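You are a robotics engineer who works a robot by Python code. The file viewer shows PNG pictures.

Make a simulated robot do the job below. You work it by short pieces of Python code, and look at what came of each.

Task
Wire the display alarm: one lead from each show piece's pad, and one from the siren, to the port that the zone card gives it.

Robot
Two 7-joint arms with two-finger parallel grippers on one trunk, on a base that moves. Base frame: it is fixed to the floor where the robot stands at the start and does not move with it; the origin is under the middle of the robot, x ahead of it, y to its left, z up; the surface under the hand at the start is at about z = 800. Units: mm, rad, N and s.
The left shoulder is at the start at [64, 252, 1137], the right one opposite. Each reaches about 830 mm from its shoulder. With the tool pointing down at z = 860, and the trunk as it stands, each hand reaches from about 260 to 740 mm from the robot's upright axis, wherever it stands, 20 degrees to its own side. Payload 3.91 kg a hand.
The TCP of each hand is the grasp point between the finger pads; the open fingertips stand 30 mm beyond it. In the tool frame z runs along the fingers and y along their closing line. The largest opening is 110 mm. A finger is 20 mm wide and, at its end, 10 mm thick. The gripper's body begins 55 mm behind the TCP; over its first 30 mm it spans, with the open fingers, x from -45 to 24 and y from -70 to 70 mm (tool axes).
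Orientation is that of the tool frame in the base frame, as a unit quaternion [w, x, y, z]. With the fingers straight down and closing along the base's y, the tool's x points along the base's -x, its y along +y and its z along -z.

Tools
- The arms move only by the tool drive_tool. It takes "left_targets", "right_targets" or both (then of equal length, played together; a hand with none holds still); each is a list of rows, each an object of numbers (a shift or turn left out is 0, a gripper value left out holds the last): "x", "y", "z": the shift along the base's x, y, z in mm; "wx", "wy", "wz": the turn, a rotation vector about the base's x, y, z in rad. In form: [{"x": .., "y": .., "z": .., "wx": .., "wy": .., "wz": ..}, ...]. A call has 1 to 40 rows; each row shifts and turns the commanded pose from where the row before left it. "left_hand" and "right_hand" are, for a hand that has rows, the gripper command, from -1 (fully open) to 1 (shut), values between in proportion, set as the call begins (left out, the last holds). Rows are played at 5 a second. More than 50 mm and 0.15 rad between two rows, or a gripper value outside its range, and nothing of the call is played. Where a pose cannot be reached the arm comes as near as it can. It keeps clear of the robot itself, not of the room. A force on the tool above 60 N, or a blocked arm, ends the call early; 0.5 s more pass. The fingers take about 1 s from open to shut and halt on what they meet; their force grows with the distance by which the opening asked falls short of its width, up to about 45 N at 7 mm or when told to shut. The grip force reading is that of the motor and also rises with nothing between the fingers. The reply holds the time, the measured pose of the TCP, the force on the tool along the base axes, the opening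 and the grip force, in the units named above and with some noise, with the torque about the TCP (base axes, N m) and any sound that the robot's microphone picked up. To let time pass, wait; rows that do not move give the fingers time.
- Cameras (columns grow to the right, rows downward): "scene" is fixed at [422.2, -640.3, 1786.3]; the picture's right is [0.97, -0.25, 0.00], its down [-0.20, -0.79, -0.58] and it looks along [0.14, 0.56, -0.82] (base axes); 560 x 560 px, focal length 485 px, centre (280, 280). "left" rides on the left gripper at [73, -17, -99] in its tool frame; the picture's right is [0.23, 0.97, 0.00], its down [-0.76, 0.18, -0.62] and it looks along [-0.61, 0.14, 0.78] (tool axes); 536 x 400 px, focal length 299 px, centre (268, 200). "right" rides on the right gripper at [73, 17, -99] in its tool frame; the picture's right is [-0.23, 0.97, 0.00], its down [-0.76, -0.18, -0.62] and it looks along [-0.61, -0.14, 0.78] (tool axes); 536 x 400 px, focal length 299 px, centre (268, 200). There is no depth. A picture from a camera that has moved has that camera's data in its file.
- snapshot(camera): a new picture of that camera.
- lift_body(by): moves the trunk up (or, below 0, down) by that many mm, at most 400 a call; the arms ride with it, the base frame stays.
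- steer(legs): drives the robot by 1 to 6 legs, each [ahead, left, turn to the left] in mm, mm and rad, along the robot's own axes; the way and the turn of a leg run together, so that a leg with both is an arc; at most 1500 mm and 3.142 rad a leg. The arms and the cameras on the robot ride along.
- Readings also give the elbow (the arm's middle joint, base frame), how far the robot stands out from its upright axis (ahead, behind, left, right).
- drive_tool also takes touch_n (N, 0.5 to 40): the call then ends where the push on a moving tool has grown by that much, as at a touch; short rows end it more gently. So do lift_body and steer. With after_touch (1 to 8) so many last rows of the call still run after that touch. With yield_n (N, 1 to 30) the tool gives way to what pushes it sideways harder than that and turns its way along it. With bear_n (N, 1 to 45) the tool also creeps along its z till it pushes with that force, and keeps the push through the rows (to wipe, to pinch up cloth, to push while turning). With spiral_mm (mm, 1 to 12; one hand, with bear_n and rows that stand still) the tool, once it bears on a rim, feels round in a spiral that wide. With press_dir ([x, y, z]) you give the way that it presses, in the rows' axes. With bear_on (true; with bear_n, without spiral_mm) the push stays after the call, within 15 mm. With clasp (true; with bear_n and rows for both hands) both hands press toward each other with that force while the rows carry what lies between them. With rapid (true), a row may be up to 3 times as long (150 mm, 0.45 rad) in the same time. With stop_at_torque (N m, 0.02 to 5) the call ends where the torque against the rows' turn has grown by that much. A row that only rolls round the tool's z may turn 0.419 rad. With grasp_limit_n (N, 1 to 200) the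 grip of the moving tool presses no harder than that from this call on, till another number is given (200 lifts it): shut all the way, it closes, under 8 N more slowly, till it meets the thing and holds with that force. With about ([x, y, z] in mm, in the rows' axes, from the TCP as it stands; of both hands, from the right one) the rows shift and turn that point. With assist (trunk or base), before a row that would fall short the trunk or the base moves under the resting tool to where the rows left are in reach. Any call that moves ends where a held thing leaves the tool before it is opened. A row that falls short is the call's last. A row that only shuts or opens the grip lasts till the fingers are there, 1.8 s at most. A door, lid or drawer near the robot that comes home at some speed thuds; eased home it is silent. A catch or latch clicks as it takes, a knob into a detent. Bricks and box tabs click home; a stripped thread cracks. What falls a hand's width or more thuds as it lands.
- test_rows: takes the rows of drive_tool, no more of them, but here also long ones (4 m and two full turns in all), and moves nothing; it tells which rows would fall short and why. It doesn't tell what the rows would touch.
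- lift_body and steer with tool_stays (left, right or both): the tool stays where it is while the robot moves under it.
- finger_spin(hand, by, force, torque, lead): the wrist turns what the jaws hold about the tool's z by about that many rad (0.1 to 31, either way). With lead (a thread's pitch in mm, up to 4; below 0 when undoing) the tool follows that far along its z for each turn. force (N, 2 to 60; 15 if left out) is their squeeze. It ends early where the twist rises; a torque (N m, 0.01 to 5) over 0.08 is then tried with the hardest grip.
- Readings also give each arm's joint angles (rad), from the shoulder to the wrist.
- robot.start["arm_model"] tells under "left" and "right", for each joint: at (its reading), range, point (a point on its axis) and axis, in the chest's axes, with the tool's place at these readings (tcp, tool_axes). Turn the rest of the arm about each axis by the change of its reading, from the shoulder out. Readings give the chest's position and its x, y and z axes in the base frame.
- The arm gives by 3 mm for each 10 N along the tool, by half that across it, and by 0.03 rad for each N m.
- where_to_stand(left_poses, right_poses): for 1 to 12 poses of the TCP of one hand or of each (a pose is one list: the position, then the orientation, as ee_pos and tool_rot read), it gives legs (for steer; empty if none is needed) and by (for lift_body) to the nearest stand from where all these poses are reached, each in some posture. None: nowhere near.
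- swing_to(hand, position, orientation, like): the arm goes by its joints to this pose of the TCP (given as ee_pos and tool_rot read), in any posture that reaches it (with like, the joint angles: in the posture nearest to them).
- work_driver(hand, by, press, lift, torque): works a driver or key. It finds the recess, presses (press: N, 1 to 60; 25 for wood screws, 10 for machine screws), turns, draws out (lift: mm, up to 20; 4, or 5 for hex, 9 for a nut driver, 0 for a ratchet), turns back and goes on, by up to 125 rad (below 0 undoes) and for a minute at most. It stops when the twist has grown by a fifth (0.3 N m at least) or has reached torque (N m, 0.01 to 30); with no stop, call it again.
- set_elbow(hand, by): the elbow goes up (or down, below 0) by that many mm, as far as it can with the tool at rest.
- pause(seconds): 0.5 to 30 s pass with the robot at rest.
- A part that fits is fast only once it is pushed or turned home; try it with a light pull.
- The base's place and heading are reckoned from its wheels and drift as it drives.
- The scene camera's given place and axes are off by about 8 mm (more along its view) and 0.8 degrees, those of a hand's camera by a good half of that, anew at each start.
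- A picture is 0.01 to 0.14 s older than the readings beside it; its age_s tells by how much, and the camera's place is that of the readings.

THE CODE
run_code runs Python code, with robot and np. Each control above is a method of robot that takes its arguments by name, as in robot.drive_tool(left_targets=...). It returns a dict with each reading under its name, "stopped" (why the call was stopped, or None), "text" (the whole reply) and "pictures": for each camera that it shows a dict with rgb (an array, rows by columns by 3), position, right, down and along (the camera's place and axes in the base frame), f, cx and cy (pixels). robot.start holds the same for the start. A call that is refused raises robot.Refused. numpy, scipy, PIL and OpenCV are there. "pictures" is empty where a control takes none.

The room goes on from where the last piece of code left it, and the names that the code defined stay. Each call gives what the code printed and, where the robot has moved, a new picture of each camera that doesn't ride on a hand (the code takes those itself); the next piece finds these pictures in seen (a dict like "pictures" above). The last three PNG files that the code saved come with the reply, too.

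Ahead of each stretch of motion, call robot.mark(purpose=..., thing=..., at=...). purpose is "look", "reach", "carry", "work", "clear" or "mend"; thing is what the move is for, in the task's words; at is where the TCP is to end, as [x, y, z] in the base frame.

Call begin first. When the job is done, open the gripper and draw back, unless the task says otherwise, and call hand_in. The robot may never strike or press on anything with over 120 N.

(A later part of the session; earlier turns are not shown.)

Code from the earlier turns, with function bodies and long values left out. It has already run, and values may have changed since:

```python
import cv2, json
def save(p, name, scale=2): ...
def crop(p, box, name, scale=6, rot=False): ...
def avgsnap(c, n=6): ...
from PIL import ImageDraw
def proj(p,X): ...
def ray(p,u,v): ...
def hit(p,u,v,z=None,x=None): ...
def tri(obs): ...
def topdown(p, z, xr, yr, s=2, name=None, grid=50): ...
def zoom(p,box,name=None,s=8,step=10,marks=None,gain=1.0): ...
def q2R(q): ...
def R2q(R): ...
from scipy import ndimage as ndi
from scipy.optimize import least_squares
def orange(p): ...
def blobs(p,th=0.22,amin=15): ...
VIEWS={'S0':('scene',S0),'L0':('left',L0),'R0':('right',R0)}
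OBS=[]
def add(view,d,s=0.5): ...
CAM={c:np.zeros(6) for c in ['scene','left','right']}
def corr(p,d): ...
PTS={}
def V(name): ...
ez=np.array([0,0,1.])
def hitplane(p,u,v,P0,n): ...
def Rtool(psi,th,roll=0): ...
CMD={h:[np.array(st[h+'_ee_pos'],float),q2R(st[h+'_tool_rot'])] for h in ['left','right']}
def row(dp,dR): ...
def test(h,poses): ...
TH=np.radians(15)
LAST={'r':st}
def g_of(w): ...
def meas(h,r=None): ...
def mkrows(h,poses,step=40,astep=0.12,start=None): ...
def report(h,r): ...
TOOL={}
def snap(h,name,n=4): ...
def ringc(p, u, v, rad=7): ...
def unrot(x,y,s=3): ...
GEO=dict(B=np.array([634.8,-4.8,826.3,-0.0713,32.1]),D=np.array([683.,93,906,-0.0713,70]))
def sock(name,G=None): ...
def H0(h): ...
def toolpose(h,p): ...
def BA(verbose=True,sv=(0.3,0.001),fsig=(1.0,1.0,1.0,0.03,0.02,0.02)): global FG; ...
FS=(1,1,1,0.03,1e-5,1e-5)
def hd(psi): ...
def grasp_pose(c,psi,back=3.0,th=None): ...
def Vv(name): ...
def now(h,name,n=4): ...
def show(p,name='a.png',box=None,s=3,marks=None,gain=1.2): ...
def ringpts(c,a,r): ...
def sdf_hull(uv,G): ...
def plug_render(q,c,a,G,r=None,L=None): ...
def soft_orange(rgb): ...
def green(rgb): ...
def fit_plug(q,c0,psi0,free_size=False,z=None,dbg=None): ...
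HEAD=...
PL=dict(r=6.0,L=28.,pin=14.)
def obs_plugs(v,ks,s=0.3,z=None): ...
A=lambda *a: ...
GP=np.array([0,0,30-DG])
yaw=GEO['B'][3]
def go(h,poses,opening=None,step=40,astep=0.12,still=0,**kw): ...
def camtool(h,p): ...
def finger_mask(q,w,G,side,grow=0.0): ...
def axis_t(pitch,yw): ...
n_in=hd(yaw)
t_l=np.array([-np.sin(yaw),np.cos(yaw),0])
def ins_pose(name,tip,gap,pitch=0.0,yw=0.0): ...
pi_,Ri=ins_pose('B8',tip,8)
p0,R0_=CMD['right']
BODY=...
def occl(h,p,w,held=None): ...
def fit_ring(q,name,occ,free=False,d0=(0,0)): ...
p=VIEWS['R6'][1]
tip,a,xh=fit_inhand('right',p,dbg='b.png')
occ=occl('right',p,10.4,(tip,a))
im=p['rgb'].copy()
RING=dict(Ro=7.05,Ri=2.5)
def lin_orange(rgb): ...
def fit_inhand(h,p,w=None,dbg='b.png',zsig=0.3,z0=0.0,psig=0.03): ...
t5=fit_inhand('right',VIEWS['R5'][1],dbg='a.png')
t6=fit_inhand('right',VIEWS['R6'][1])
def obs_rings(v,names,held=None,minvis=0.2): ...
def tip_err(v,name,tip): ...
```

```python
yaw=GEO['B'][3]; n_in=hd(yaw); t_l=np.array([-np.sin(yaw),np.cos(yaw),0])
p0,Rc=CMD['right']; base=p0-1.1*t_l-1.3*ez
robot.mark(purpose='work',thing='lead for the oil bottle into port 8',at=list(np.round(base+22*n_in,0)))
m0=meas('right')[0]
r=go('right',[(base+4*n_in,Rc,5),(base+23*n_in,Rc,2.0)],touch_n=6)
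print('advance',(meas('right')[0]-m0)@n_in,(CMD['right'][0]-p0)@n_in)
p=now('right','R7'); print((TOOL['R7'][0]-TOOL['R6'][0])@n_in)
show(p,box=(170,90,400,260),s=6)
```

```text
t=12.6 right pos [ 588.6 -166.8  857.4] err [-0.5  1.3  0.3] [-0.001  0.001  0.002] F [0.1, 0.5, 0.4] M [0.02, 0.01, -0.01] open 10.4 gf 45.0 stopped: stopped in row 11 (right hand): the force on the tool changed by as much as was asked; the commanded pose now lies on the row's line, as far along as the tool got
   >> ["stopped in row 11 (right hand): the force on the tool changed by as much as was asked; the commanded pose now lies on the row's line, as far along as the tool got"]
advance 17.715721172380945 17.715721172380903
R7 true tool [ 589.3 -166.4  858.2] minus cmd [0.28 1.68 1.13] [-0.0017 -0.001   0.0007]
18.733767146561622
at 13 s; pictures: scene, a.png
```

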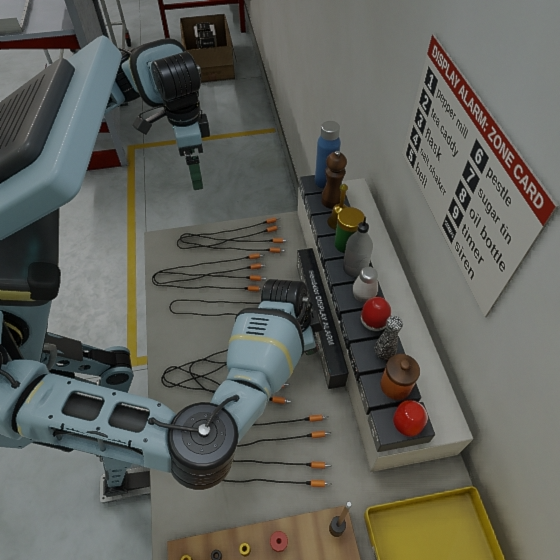

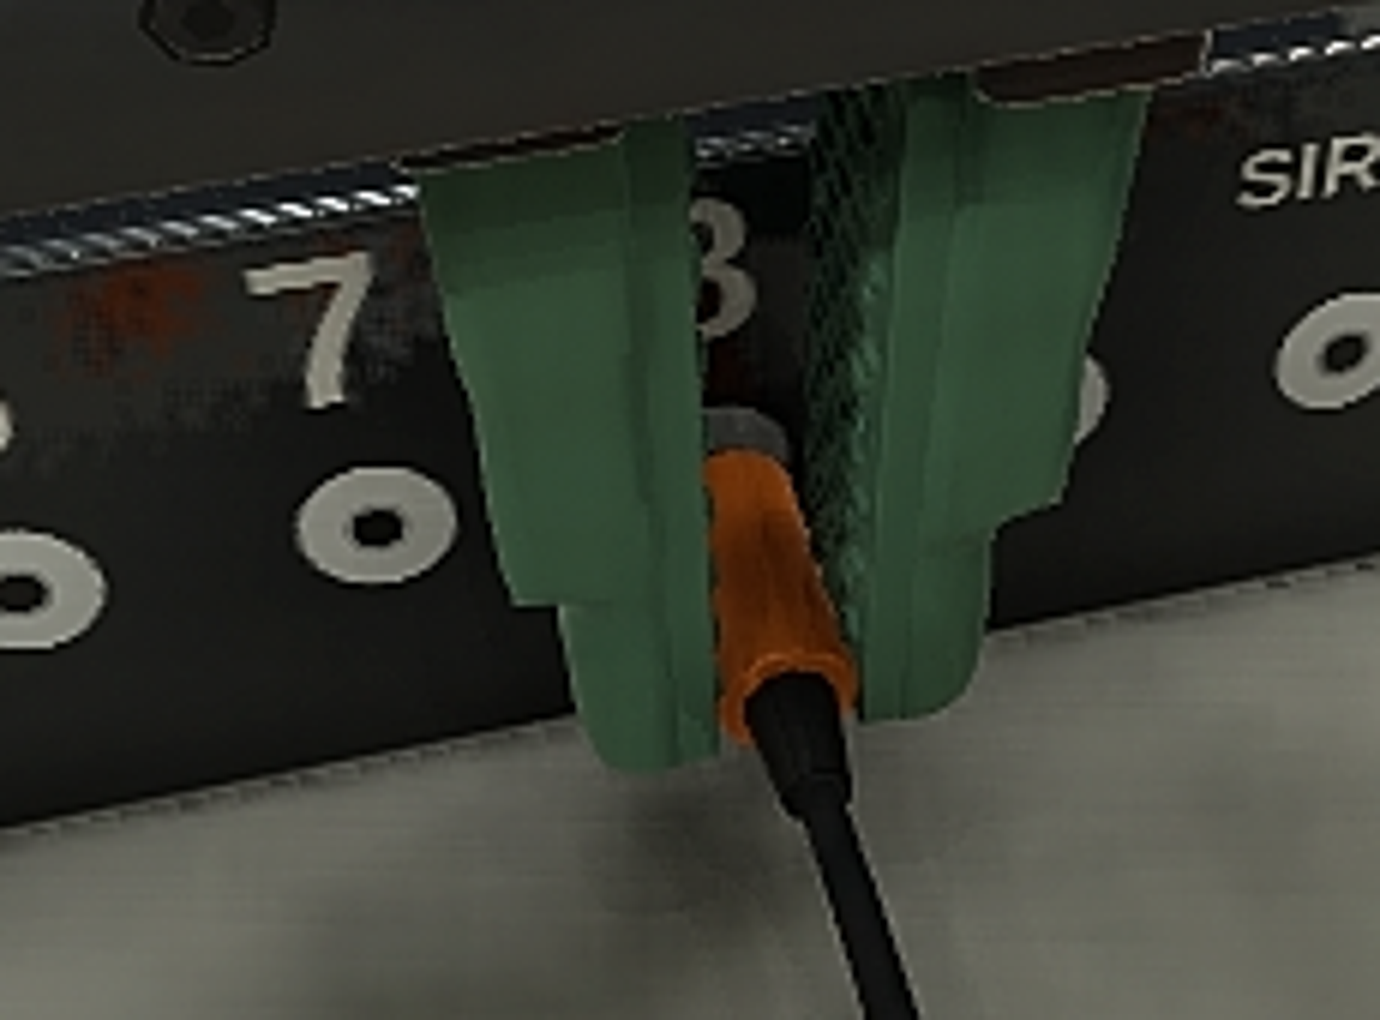

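```python
p1=CMD['right'][0].copy()
r=go('right',[(p1+8*n_in,Rc,1.0)],touch_n=22)
print('advance',(meas('right')[0]-m0)@n_in,(CMD['right'][0]-p0)@n_in)
p=now('right','R8'); print((TOOL['R8'][0]-TOOL['R6'][0])@n_in)
fit_inhand('right',p,dbg=None)
show(p,box=(170,90,400,260),s=6)
```

```text
t=15.0 right pos [ 594.5 -167.7  857.9] err [-2.5  0.9  0.8] [-0.001  0.011  0.004] F [-8.1, 1.2, 1.1] M [-0.01, 0.19, -0.01] open 10.4 gf 44.5 stopped: None
   >> ['heard: snap']
advance 23.663291499195655 25.715721172380892
R8 true tool [ 594.3 -167.2  857.2] minus cmd [-2.74  1.41  0.17] [-0.002   0.0083  0.0039]
23.74001388491152
in hand: ahead 3.87 y 0.16 up -0.04 pitch 0.018 yaw 0.002 rms 0.061 tip [-30.64   0.21  35.78] px [283.9 192.3]
at 15 s; pictures: scene, a.png
```

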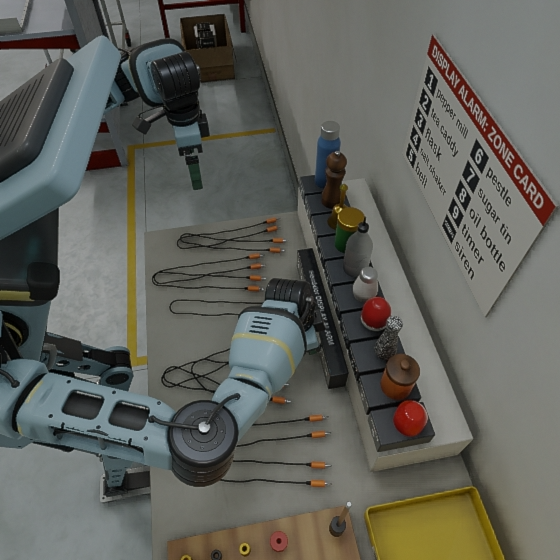

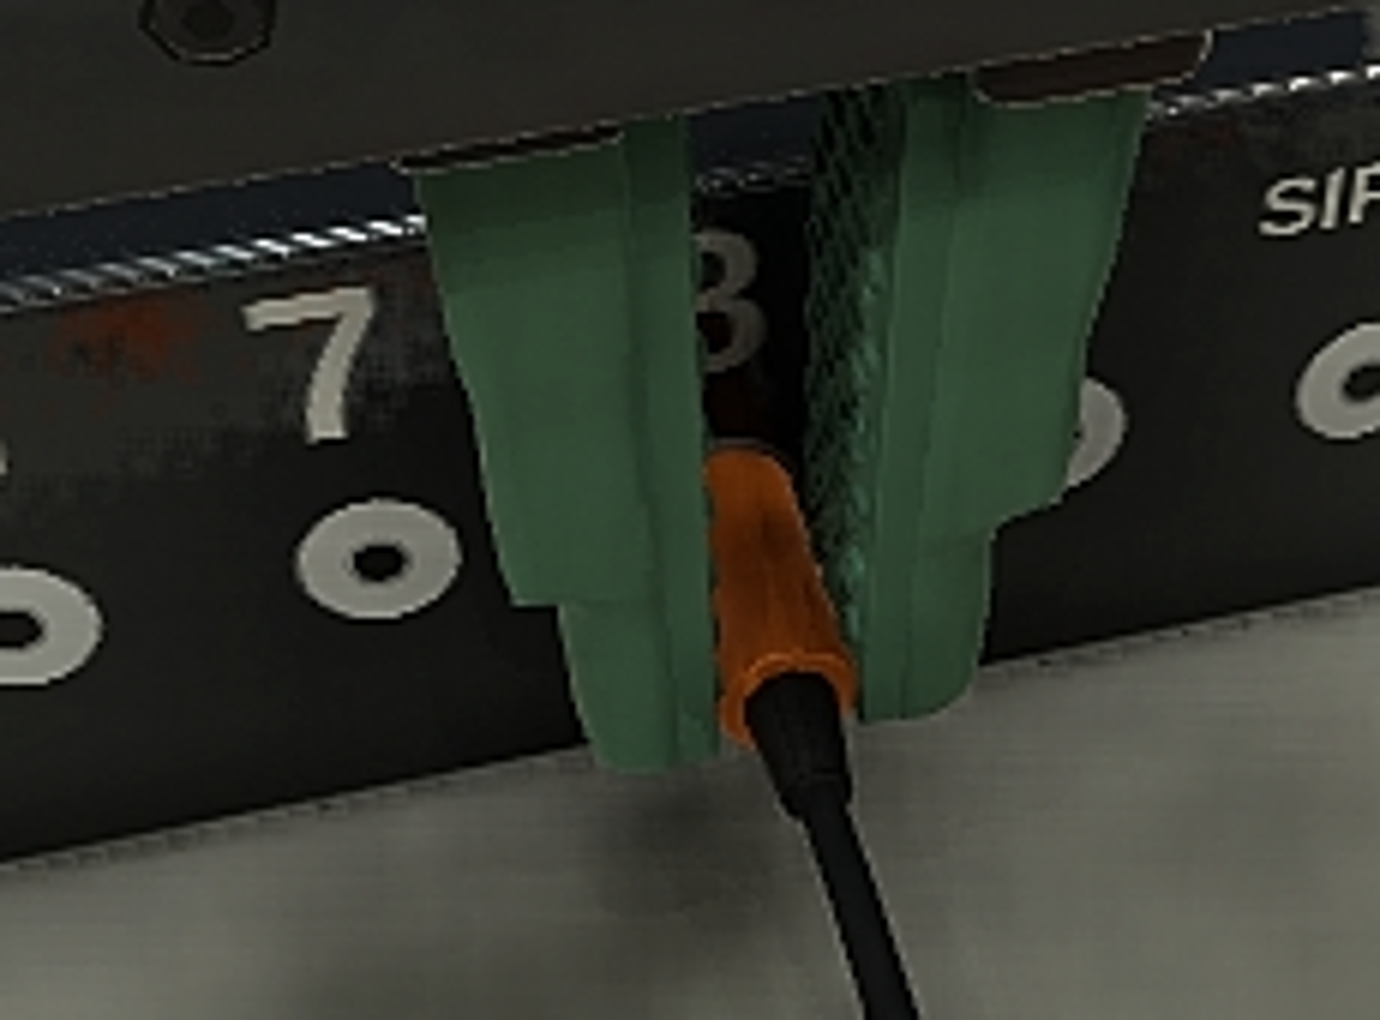

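```python
r=go('right',[(CMD['right'][0]-3.7*n_in,Rc,4)],still=2)
for k in ['P15','P16','P17']:
    c,psi,e,_=fit_plug(Vv('R6'),PTS[k],HEAD[k]); print(k,np.round(c,1),np.round(PTS[k],1),round(psi,3),round(e,2))
```

```text
t=15.7 right pos [ 594.3 -167.7  857.6] err [1.  0.7 0.5] [-0.002  0.001  0.004] F [0.4, 2.0, -0.6] M [0.04, 0.0, 0.06] open 10.4 gf 44.9 stopped: None
P15 [ 509.8 -225.2  804.2] [ 507.  -225.4  804.2] -0.124 0.15
P16 [ 504.  -256.9  804.3] [ 503.1 -258.   804.3] -0.4 0.12
P17 [ 568.1 -314.   804.2] [ 567.3 -313.6  804.2] -0.153 0.1
at 16 s; pictures: scene
```

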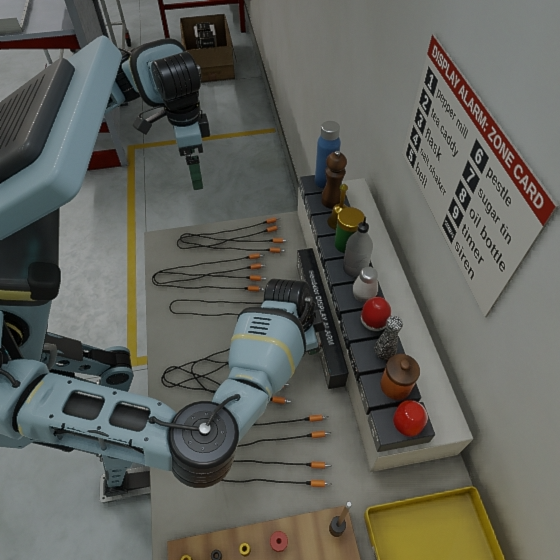

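```python
r=go('right',[(CMD['right'][0]-1.3*n_in,Rc,4)],still=2)
```

```text
t=16.4 right pos [ 594.2 -167.7  857.5] err [2.1 0.6 0.4] [-0.002 -0.001  0.004] F [2.9, 1.9, -0.8] M [0.04, 0.0, 0.06] open 10.4 gf 45.1 stopped: None
at 16 s; pictures: scene
```

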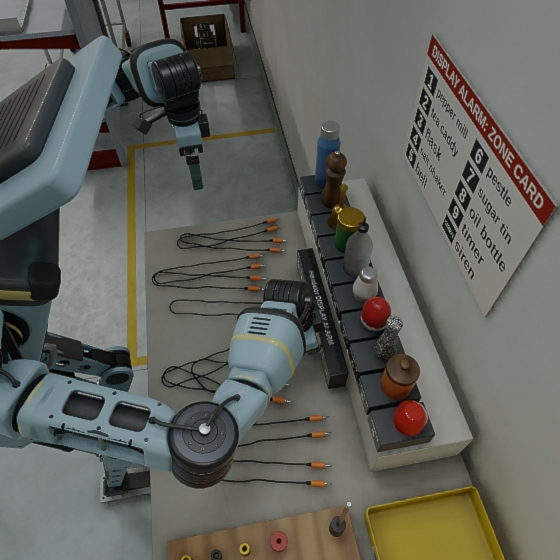

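```python
OPEN=25
def release(h,thing,opening=OPEN):
    p0,Rc=CMD[h]
    robot.mark(purpose='clear',thing=thing,at=list(np.round(p0-24*Rc[:,2],0)))
    return go(h,[(p0+[0.01,0,0],Rc)],opening=opening,still=1)
def to_pre(h,c,psi,thing,up=24,via=None,opening=None,back=3.5,dist=28,th=None):
    p0,Rc=CMD[h]
    tp,R=grasp_pose(c,psi,back,th); pre=tp-dist*R[:,2]
    robot.mark(purpose='reach',thing=thing,at=list(np.round(tp,0)))
    path=[(p0-up*Rc[:,2]-4*n_in,Rc,26)]
    if via is not None: path+=[(v,R,45) for v in via]
    path+=[(pre+[0,0,16],R,42),(pre,R,20)]
    return go(h,path,opening=opening)
release('right','lead in port 8')
r=to_pre('right',np.array([508.5,-225.3,804.5]),-0.13,'lead for the timer (port 9)')
p=now('right','R9')
show(p)
topdown(V('R9'),804.5,(440,620),(-320,-70),s=6,name='b.png',grid=10)
```

```text
t=17.2 right pos [ 591.9 -168.1  858.1] err [-0.2  0.2  1. ] [-0.002 -0.001  0.004] F [-0.3, 0.7, 0.1] M [0.04, -0.01, 0.03] open 25.5 gf 0.1 stopped: None
t=18.6 right pos [ 490.3 -221.6  856.7] err [-0.6  1.4 -0.9] [-0.005  0.001  0.002] F [0.1, 0.8, -0.3] M [0.01, 0.01, -0.01] open 25.5 gf 0.2 stopped: None
R9 true tool [ 490.4 -222.5  858.8] minus cmd [-0.53  0.48  1.14] [-0.0047 -0.0007  0.0039]
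at 19 s; pictures: scene, a.png, b.png
```

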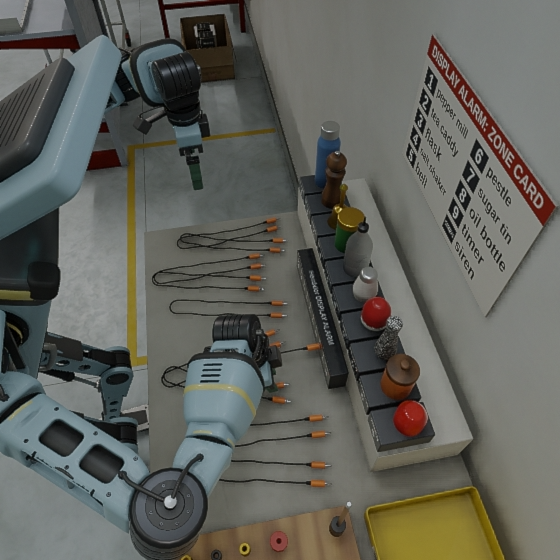

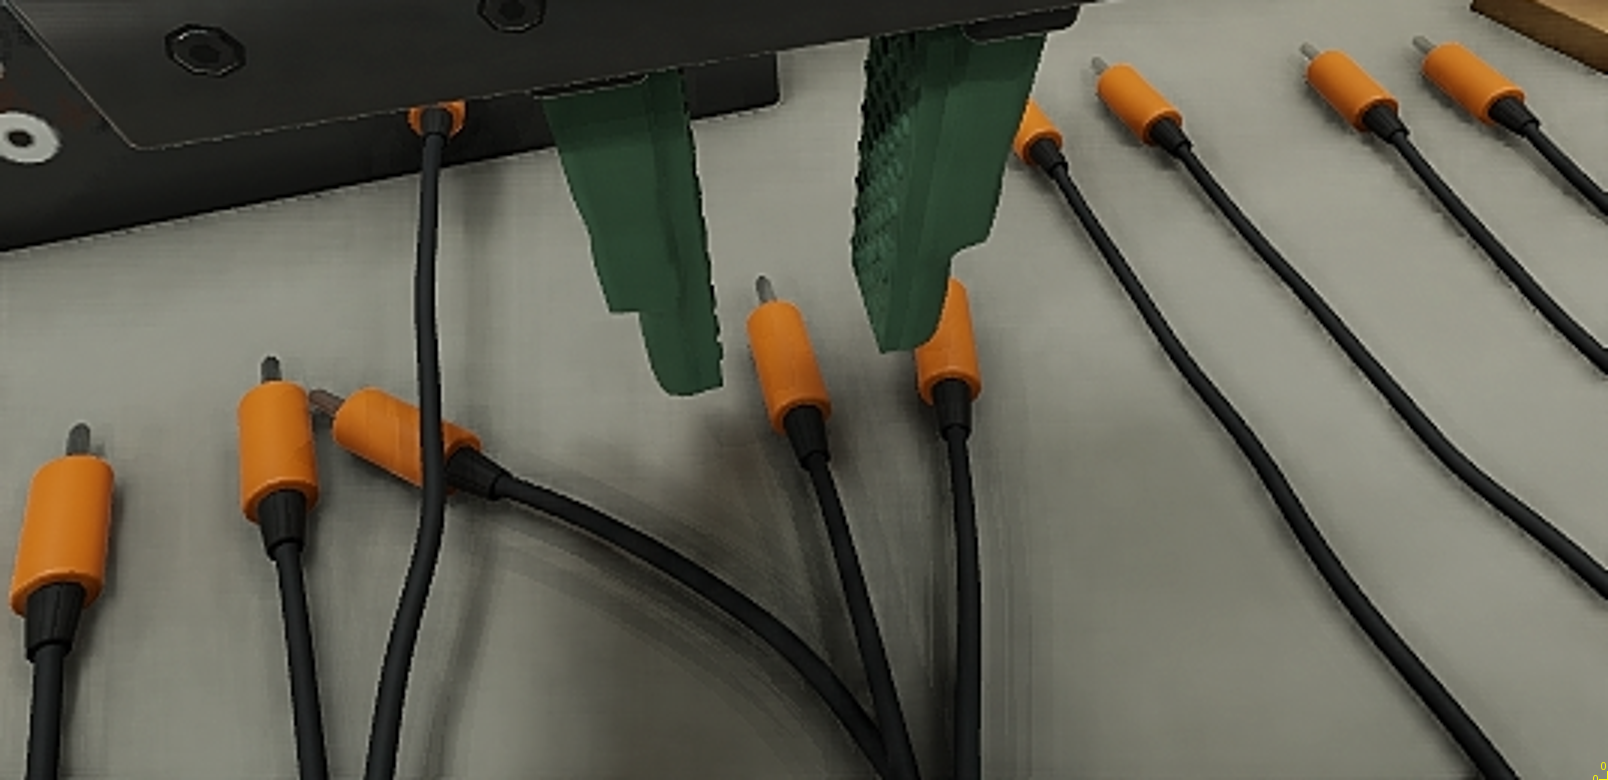

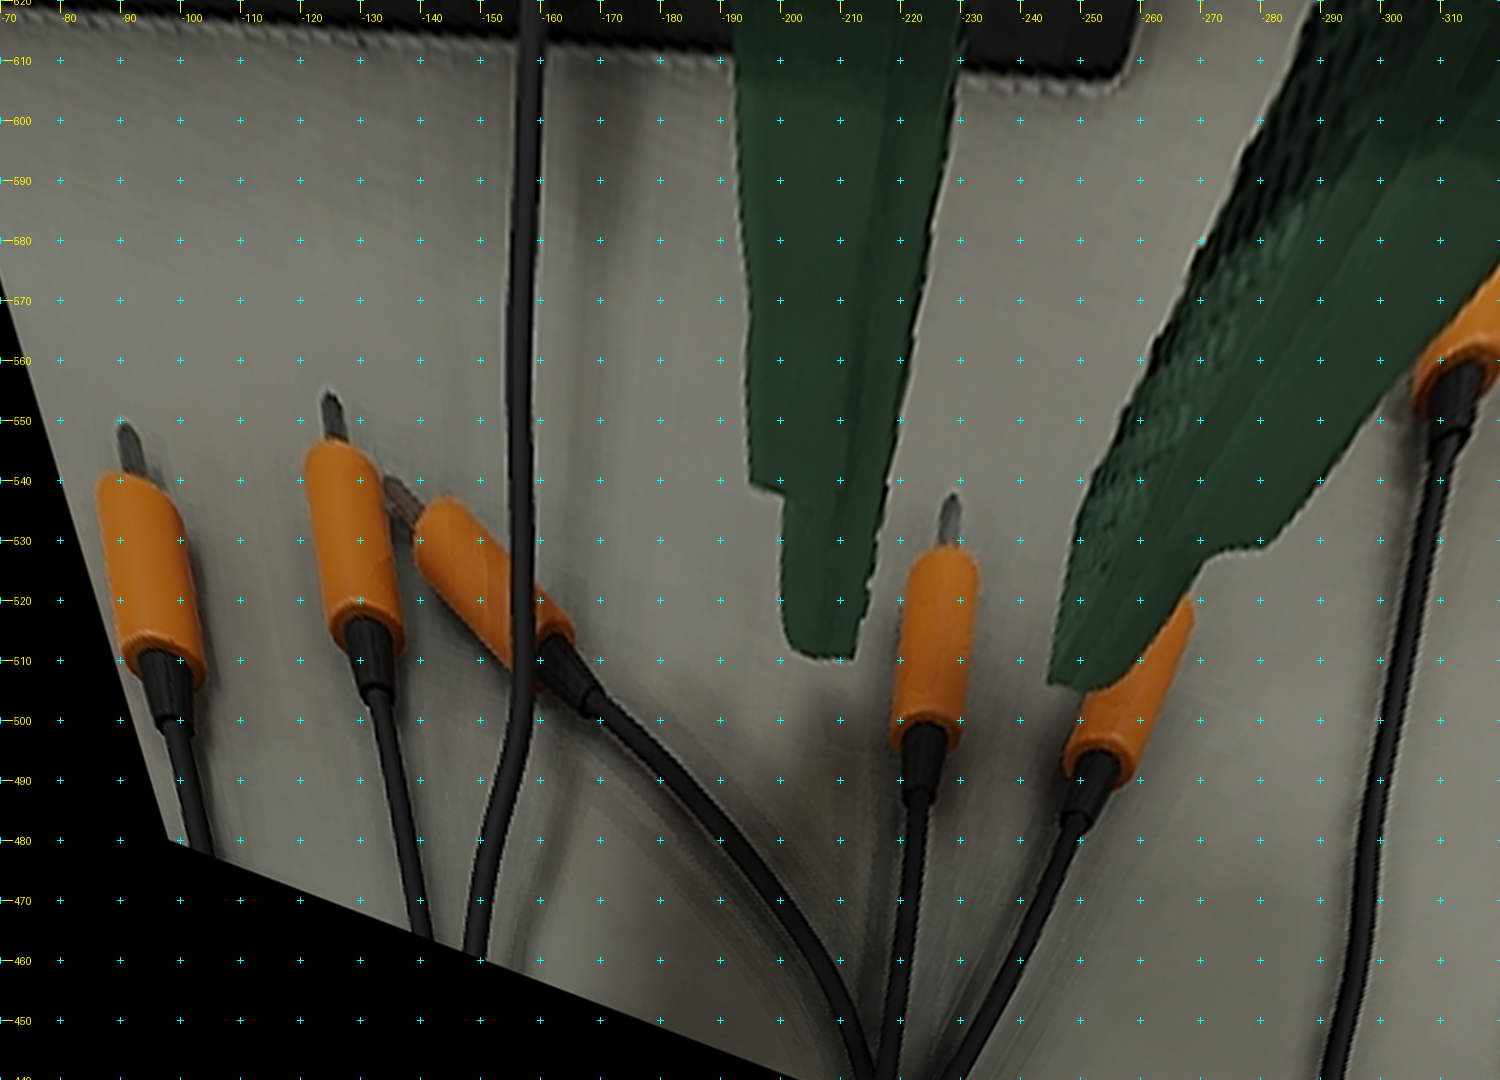

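```python
ZP=804.8
ZT={'right':830.9,'left':830.9}
def grab(h,v,c0,psi0,back=3.5,side=0.0,fit=True,dz=-0.5,close=True):
    if fit:
        c,psi,e,_=fit_plug(V(v),[c0[0],c0[1],ZP],psi0); print('plug',np.round(c,1),round(psi,3),round(e,2))
        assert e<0.25 and np.linalg.norm(c[:2]-np.array(c0[:2]))<12
    else: c,psi=np.array([c0[0],c0[1],ZP]),psi0
    tp,R=grasp_pose(c,psi,back); tp=tp+side*hd(psi+np.pi/2)
    t0,Rr=TOOL[v]; tgt=tp+CMD[h][0]-t0; tgt[2]=ZT[h]+dz
    r=go(h,[(tgt-4*R[:,2],R,14),(tgt,R,4)],still=1)
    if close: return shut(h)
    return r
def shut(h):
    r=LAST['r']; tgt,R=CMD[h]
    fz=r[h+'_ft_force'][2]
    assert fz<14, 'fingers rest on something'
    r=go(h,[(tgt+[0,0,max(0.05,(fz-1)/3.3)],R)],opening=0,still=1)
    return r
r=grab('right','R9',[509,-225],-0.12)
p=now('right','R10')
tip,a,xh=fit_inhand('right',p)
```

```text
plug [ 509.7 -225.4  804.8] -0.115 0.09
t=19.6 right pos [ 500.8 -223.2  831.9] err [1.  1.5 1.5] [-0.005 -0.001 -0.001] F [-1.1, 0.4, 2.9] M [0.07, 0.06, 0.04] open 25.5 gf 0.0 stopped: None
t=20.3 right pos [ 500.7 -223.4  831.9] err [0.9 1.3 0.9] [-0.003 -0.001 -0.005] F [-0.3, 1.2, 1.8] M [0.05, 0.01, -0.01] open 10.3 gf 45.7 stopped: None
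R10 true tool [ 499.8 -224.3  831.2] minus cmd [-0.01  0.43  0.27] [-0.0001 -0.0029 -0.0023]
in hand: ahead 3.65 y 0.14 up -0.03 pitch 0.024 yaw 0.000 rms 0.068 tip [-30.39   0.16  35.86] px [283.7 191.9]
at 20 s; pictures: scene, b.png
```

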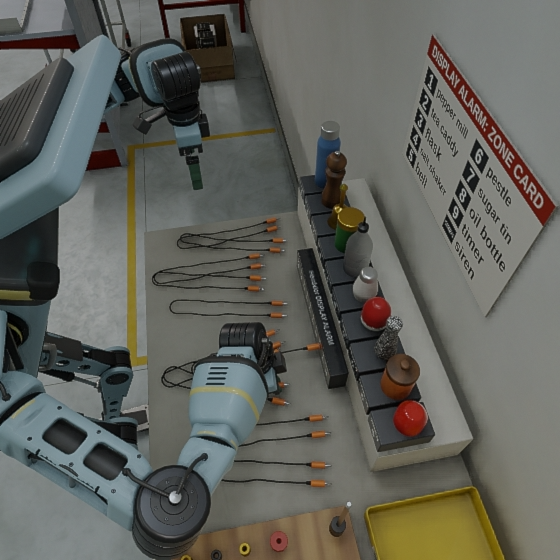

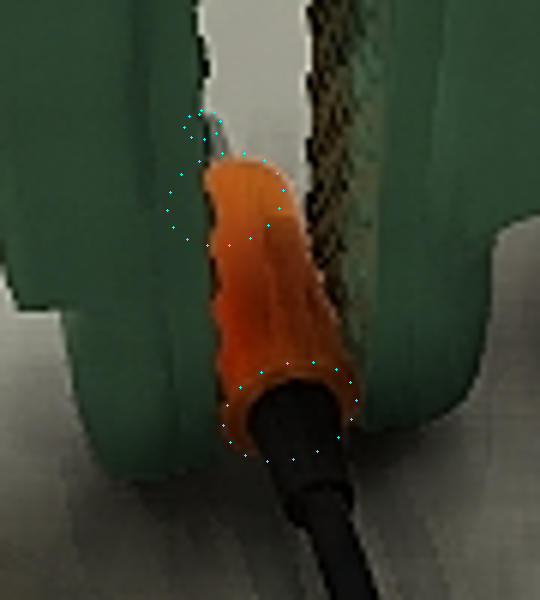

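```python
HELD={}
def carry(h,name,tip,a,thing,via=None,gap=8,lift=16,step=40):
    HELD[h]=(tip,a)
    pi_,Ri=ins_pose(name,tip,gap)
    robot.mark(purpose='carry',thing=thing,at=list(np.round(pi_+(gap+15)*n_in,0)))
    p0,Rg=CMD[h]
    if via is None:
        mid=(p0+pi_)/2; mid[2]=max(pi_[2]+2,p0[2]+28) if name[0]=='B' else p0[2]+0.75*(pi_[2]-p0[2])
        via=[mid]
    path=[(p0+[3,0,lift],Rg,25)]+[(v,Ri,step) for v in via]+[(pi_-12*n_in,Ri,step),(pi_,Ri,20)]
    return go(h,path)
def local_err(h,v,name,names=None):
    tip,a=HELD[h]; i=int(name[1:])
    names=names or [name[0]+str(j) for j in range(max(1,i-4),min(10,i+4)+1)]
    out=obs_rings(v,names,(tip,a))
    W=np.array([o[2]/(1+abs(int(n[1:])-i))**(1 if name[0]=='B' else 2) for n,o in out.items()]); D=np.array([o[0] for o in out.values()])
    d=(W@D)/W.sum()
    t,R=TOOL[v]; e=sock(name)+d[0]*t_l+d[1]*ez-(t+R@tip)
    e=np.array([e@n_in,e@t_l,e[2]]); print('gap, left, up:',np.round(e,2))
    return e
def push(h,e,thing,over=4.0):
    p0,Rc=CMD[h]; base=p0+e[1]*t_l+(e[2]-0.2)*ez
    robot.mark(purpose='work',thing=thing,at=list(np.round(base+(e[0]+15)*n_in,0)))
    m0=meas(h)[0]
    r=go(h,[(base+(e[0]-3.5)*n_in,Rc,5),(base+(e[0]+15+over)*n_in,Rc,3.0)],touch_n=18,still=1)
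    depth=(meas(h)[0]-m0)@n_in-e[0]; print('depth',round(depth,1),'snap' in r['text'])
    return r,depth
def pull(h):
    r=LAST['r']; f=-np.dot(r[h+'_ft_force'],n_in); p0,Rc=CMD[h]; m0=meas(h)[0]
    r=go(h,[(p0-(max(f,0)/2.4+1.5)*n_in,Rc,8)],still=2)
    print('gave',round(-(meas(h)[0]-m0)@n_in,2),'pull',round(np.dot(r[h+'_ft_force'],n_in),1))
    return r
r=carry('right','B9',tip,a,'lead for the timer to port 9')
p=now('right','R11')
fit_inhand('right',p,dbg=None)
e=local_err('right','R11','B9')
show(p)
```

```text
t=21.5 right pos [ 568.  -197.   857.1] err [-0.9  1.  -0.4] [-0.003 -0.001 -0.001] F [-0.3, 0.0, 0.3] M [0.02, -0.01, 0.0] open 10.3 gf 44.7 stopped: None
R11 true tool [ 568.3 -195.6  857.6] minus cmd [-0.67  2.43  0.17] [-0.0031 -0.0019 -0.0012]
in hand: ahead 3.58 y 0.17 up -0.04 pitch 0.016 yaw 0.001 rms 0.062 tip [-30.37   0.2   35.66] px [283.8 192.1]
rings {'B5': ([0.96, 0.62], 1.03), 'B6': ([0.97, 0.54], 1.02), 'B7': ([1.02, 0.52], 1.02), 'B9': ([0.86, 0.49], 0.29)}
gap, left, up: [ 8.77 -1.3   0.28]
at 22 s; pictures: scene, a.png
```

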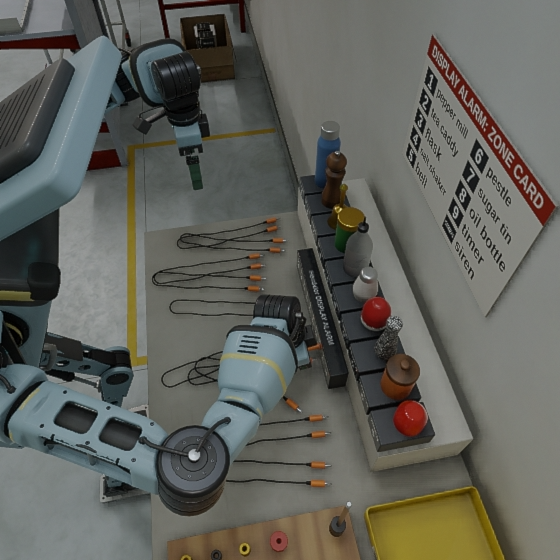

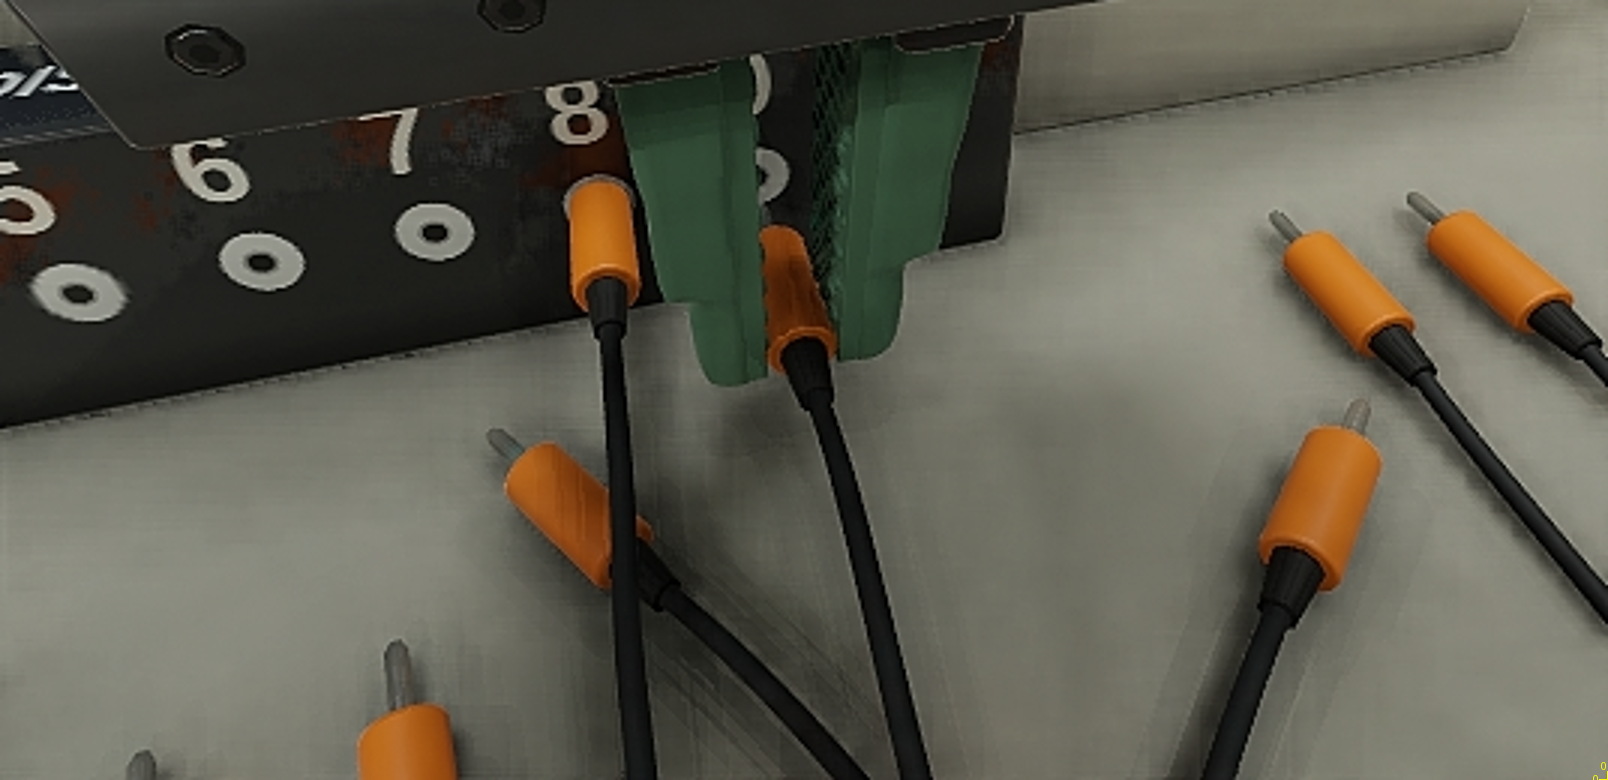

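```python
r,depth=push('right',e,'lead for the timer into port 9')
if depth>13 and 'snap' in r['text']: pull('right')
p=now('right','R12'); show(p)
```

```text
t=23.9 right pos [ 591.3 -198.7  857.3] err [-5.3  2.5 -0.2] [-0.001  0.009  0.001] F [-9.9, 1.8, -0.2] M [0.03, 0.2, -0.02] open 10.3 gf 45.0 stopped: None
   >> ['heard: snap']
depth 14.6 True
t=24.6 right pos [ 590.9 -198.6  856.9] err [-0.   2.2 -0.6] [-0.001 -0.003 -0.001] F [2.7, 1.6, -1.2] M [0.05, 0.03, 0.07] open 10.3 gf 45.2 stopped: None
gave 0.41 pull 2.6
R12 true tool [ 591.4 -198.9  856.7] minus cmd [ 0.54  1.86 -0.84] [-0.0011 -0.0042 -0.0014]
at 25 s; pictures: scene, a.png
```

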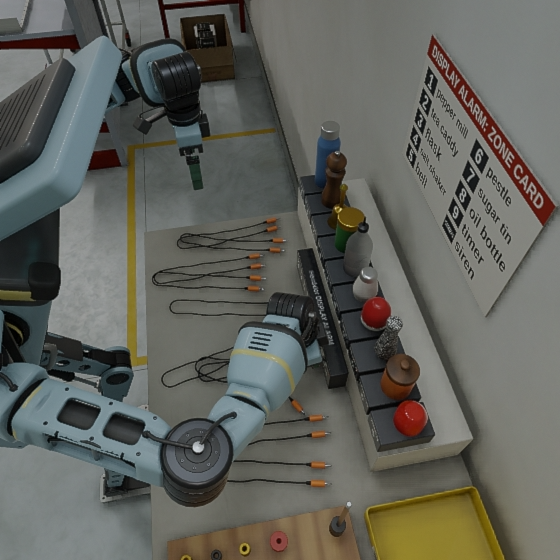

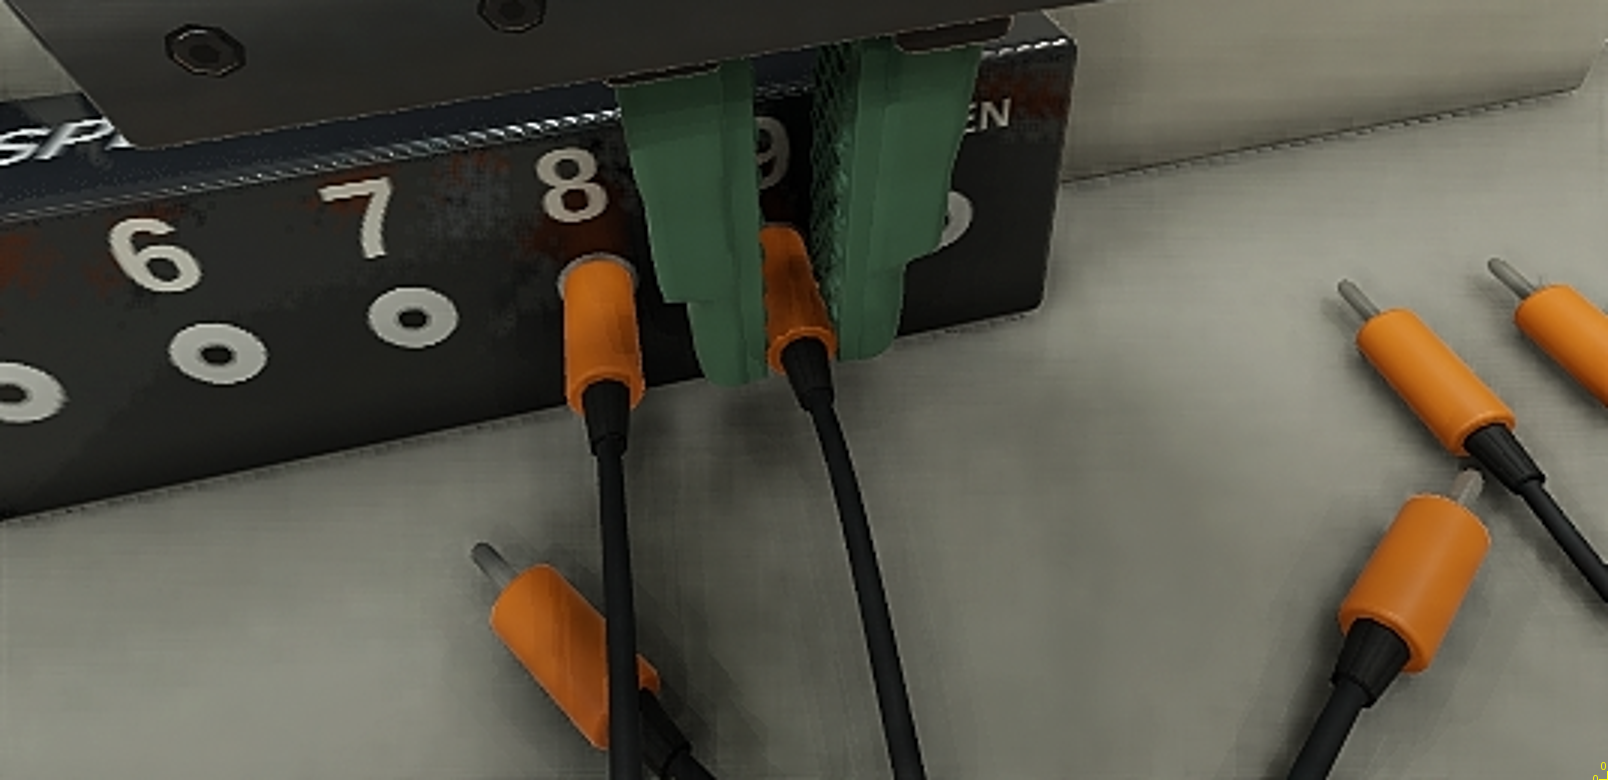

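```python
def find_plugs(v,xr=(430,650)):
    q=V(v); O=soft_orange(q['rgb'])*(q['rgb'][...,0]>60); lab,n=ndi.label(ndi.binary_opening(O>0.6)); out=[]
    for i in range(1,n+1):
        vs,us=np.nonzero(lab==i)
        if len(us)<60: continue
        X=np.array([hit(q,u+.5,w+.5,z=ZP+1) for u,w in zip(us[::3],vs[::3])]); c=X.mean(0)
        if not xr[0]<c[0]<xr[1]: continue
        w,E=np.linalg.eigh(np.cov(X[:,:2].T)); d=E[:,1]*np.sign(E[0,1]); psi=np.arctan2(d[1],d[0])
        try: c2,psi2,e,_=fit_plug(q,[c[0],c[1],ZP],psi)
        except Exception as ex: continue
        out.append((c2,psi2,e,len(us)))
    out.sort(key=lambda o:-o[0][1])
    for o in out: print(' ',np.round(o[0],1),round(o[1],2),'rms',round(o[2],2),o[3])
    return out
find_plugs('R12')
topdown(V('R12'),ZP,(500,620),(-360,-110),s=6,name='b.png',grid=10)
Sx=avgsnap('scene',6); zoom(Sx,(150,270,350,450),'a.png',s=6,gain=1.4)
```

```text
[ 566.1 -154.6  804.8] 0.55 rms 0.3 1343
  [ 628.  -166.3  804.8] -0.1 rms 0.43 1005
  [ 625.4 -206.3  804.8] -0.14 rms 0.27 278
  [ 625.4 -206.3  804.8] -0.14 rms 0.28 162
  [ 536.7 -279.   804.8] -1.11 rms 0.12 1570
  [ 566.6 -312.4  804.8] -0.16 rms 0.12 1154
  [ 561.  -345.8  804.8] -0.14 rms 0.05 713
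at 25 s; pictures: b.png, a.png
```

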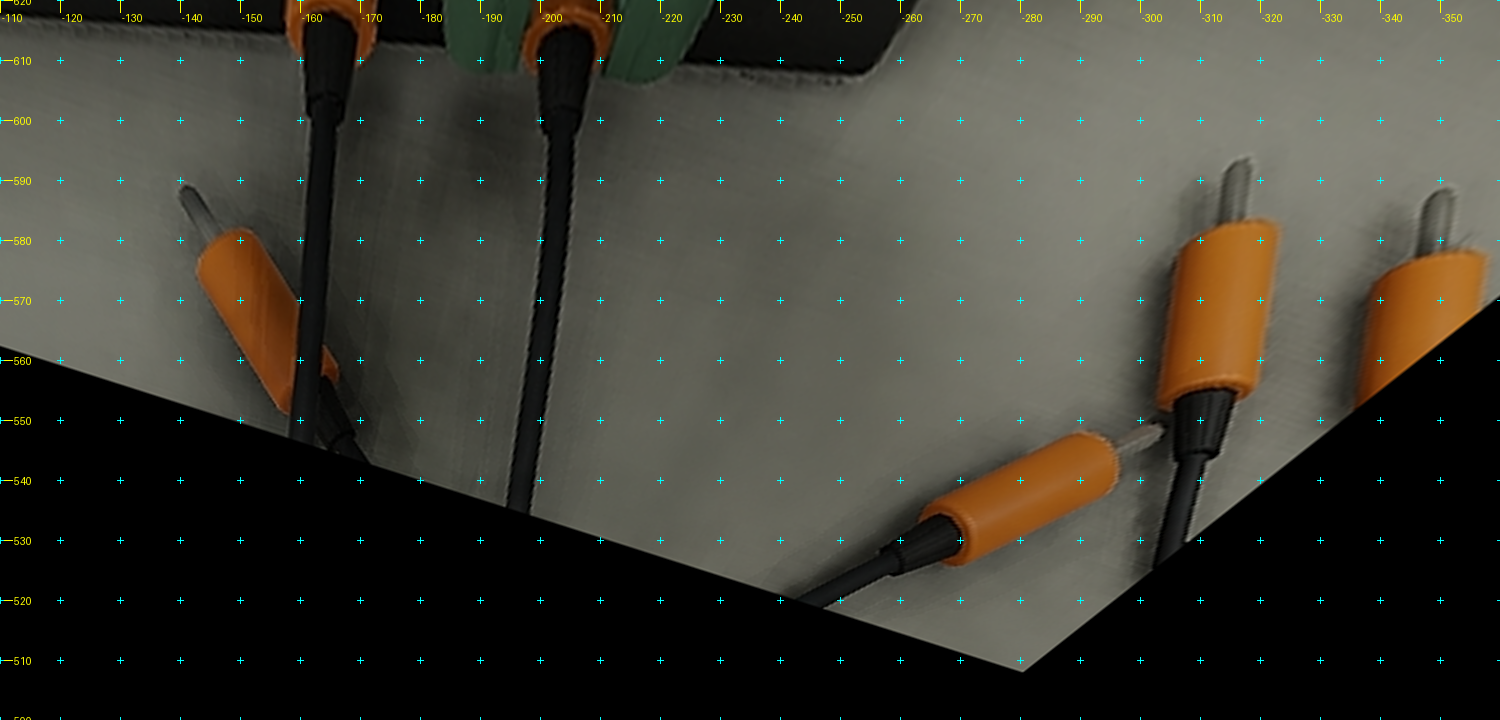

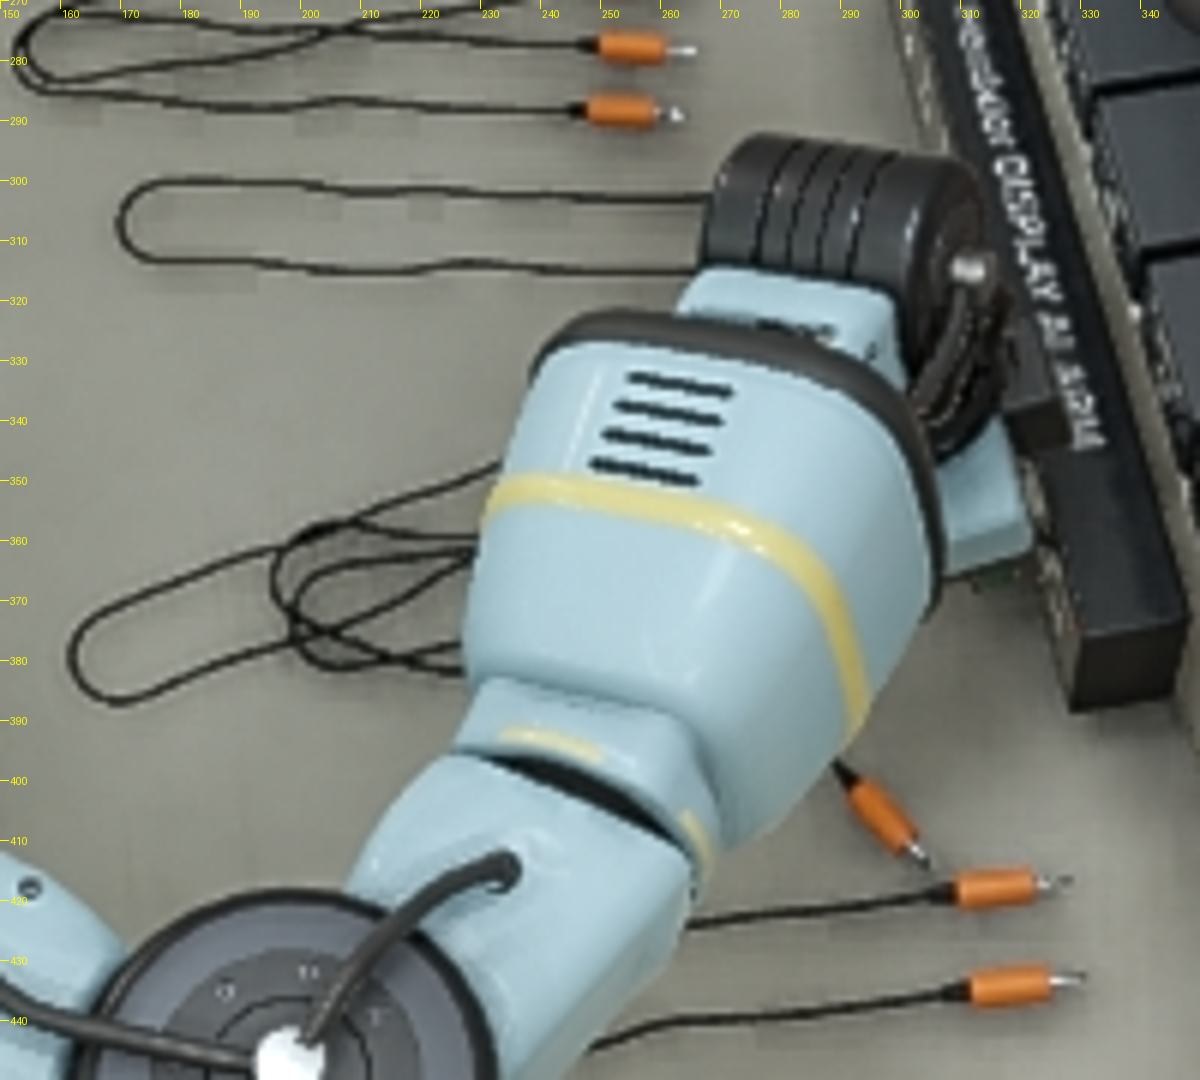

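```python
release('right','lead in port 9')
Rk=Rtool(0.1,TH,roll=np.radians(11))
print(Rk[:,1],Rk[:,2])
WK=60
Qt=np.array([0,-WK/2-0.4,30.])   # tip centre of the right finger's inner face, tool frame
corn=np.array([[x,y,30.] for x in(-10,10) for y in(-WK/2,-WK/2-10,WK/2)])
low=((corn-Qt)@Rk.T)[:,2]; print(np.round(low,1))
Q=np.array([547,-176,798.8+1.0-low.min()])
tk=Q-Rk@Qt; print(Q,tk)
hov=tk+np.array([-9,0,42])
p0,Rc=CMD['right']
print(test('right',[(hov,Rk),(tk,Rk),(tk+[0,30,0],Rk)]))
robot.mark(purpose='mend',thing='loose plug of the oil bottle lead',at=list(np.round(tk,0)))
r=go('right',[(p0-22*Rc[:,2]-4*n_in,Rc,26)])
r=go('right',[(hov,Rk,25)],opening=WK,still=1)
p=now('right','R13')
show(p,marks=list(proj(V('R13'),[tk+Rk@np.array([x,y,30.]) for x in(-10,10) for y in(-WK/2,-WK/2-10)])))
topdown(V('R13'),803,(470,620),(-260,-70),s=7,name='b.png',grid=10)
```

```text
t=25.4 right pos [ 590.8 -199.2  857.9] err [-0.1  1.6  0.4] [-0.001 -0.003 -0.001] F [0.7, 1.4, -0.7] M [0.0, -0.02, 0.0] open 25.3 gf 0.0 stopped: None
[-0.0979992   0.97672314  0.190809  ] [ 0.239126    0.20922536 -0.94817905]
[ 2.6  0.7 14.1 -2.5 -4.4  9. ]
[ 547.         -176.          804.17240446] [ 536.84704455 -152.58437737  838.41836937]
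every row is in reach
t=26.1 right pos [ 580.2 -199.2  878.6] err [-1.   0.9 -0.2] [-0.001 -0.003 -0.001] F [0.3, -0.2, -0.3] M [0.0, 0.0, 0.01] open 25.3 gf 0.1 stopped: None
t=27.4 right pos [ 527.2 -151.9  882.2] err [-0.6  0.7  1.8] [-0.003  0.002  0.002] F [-1.1, -0.5, 0.5] M [0.0, 0.04, -0.02] open 60.6 gf 0.0 stopped: None
R13 true tool [ 528.2 -151.9  880.5] minus cmd [0.4  0.69 0.11] [-0.0024 -0.0012  0.0003]
at 27 s; pictures: scene, a.png, b.png
```

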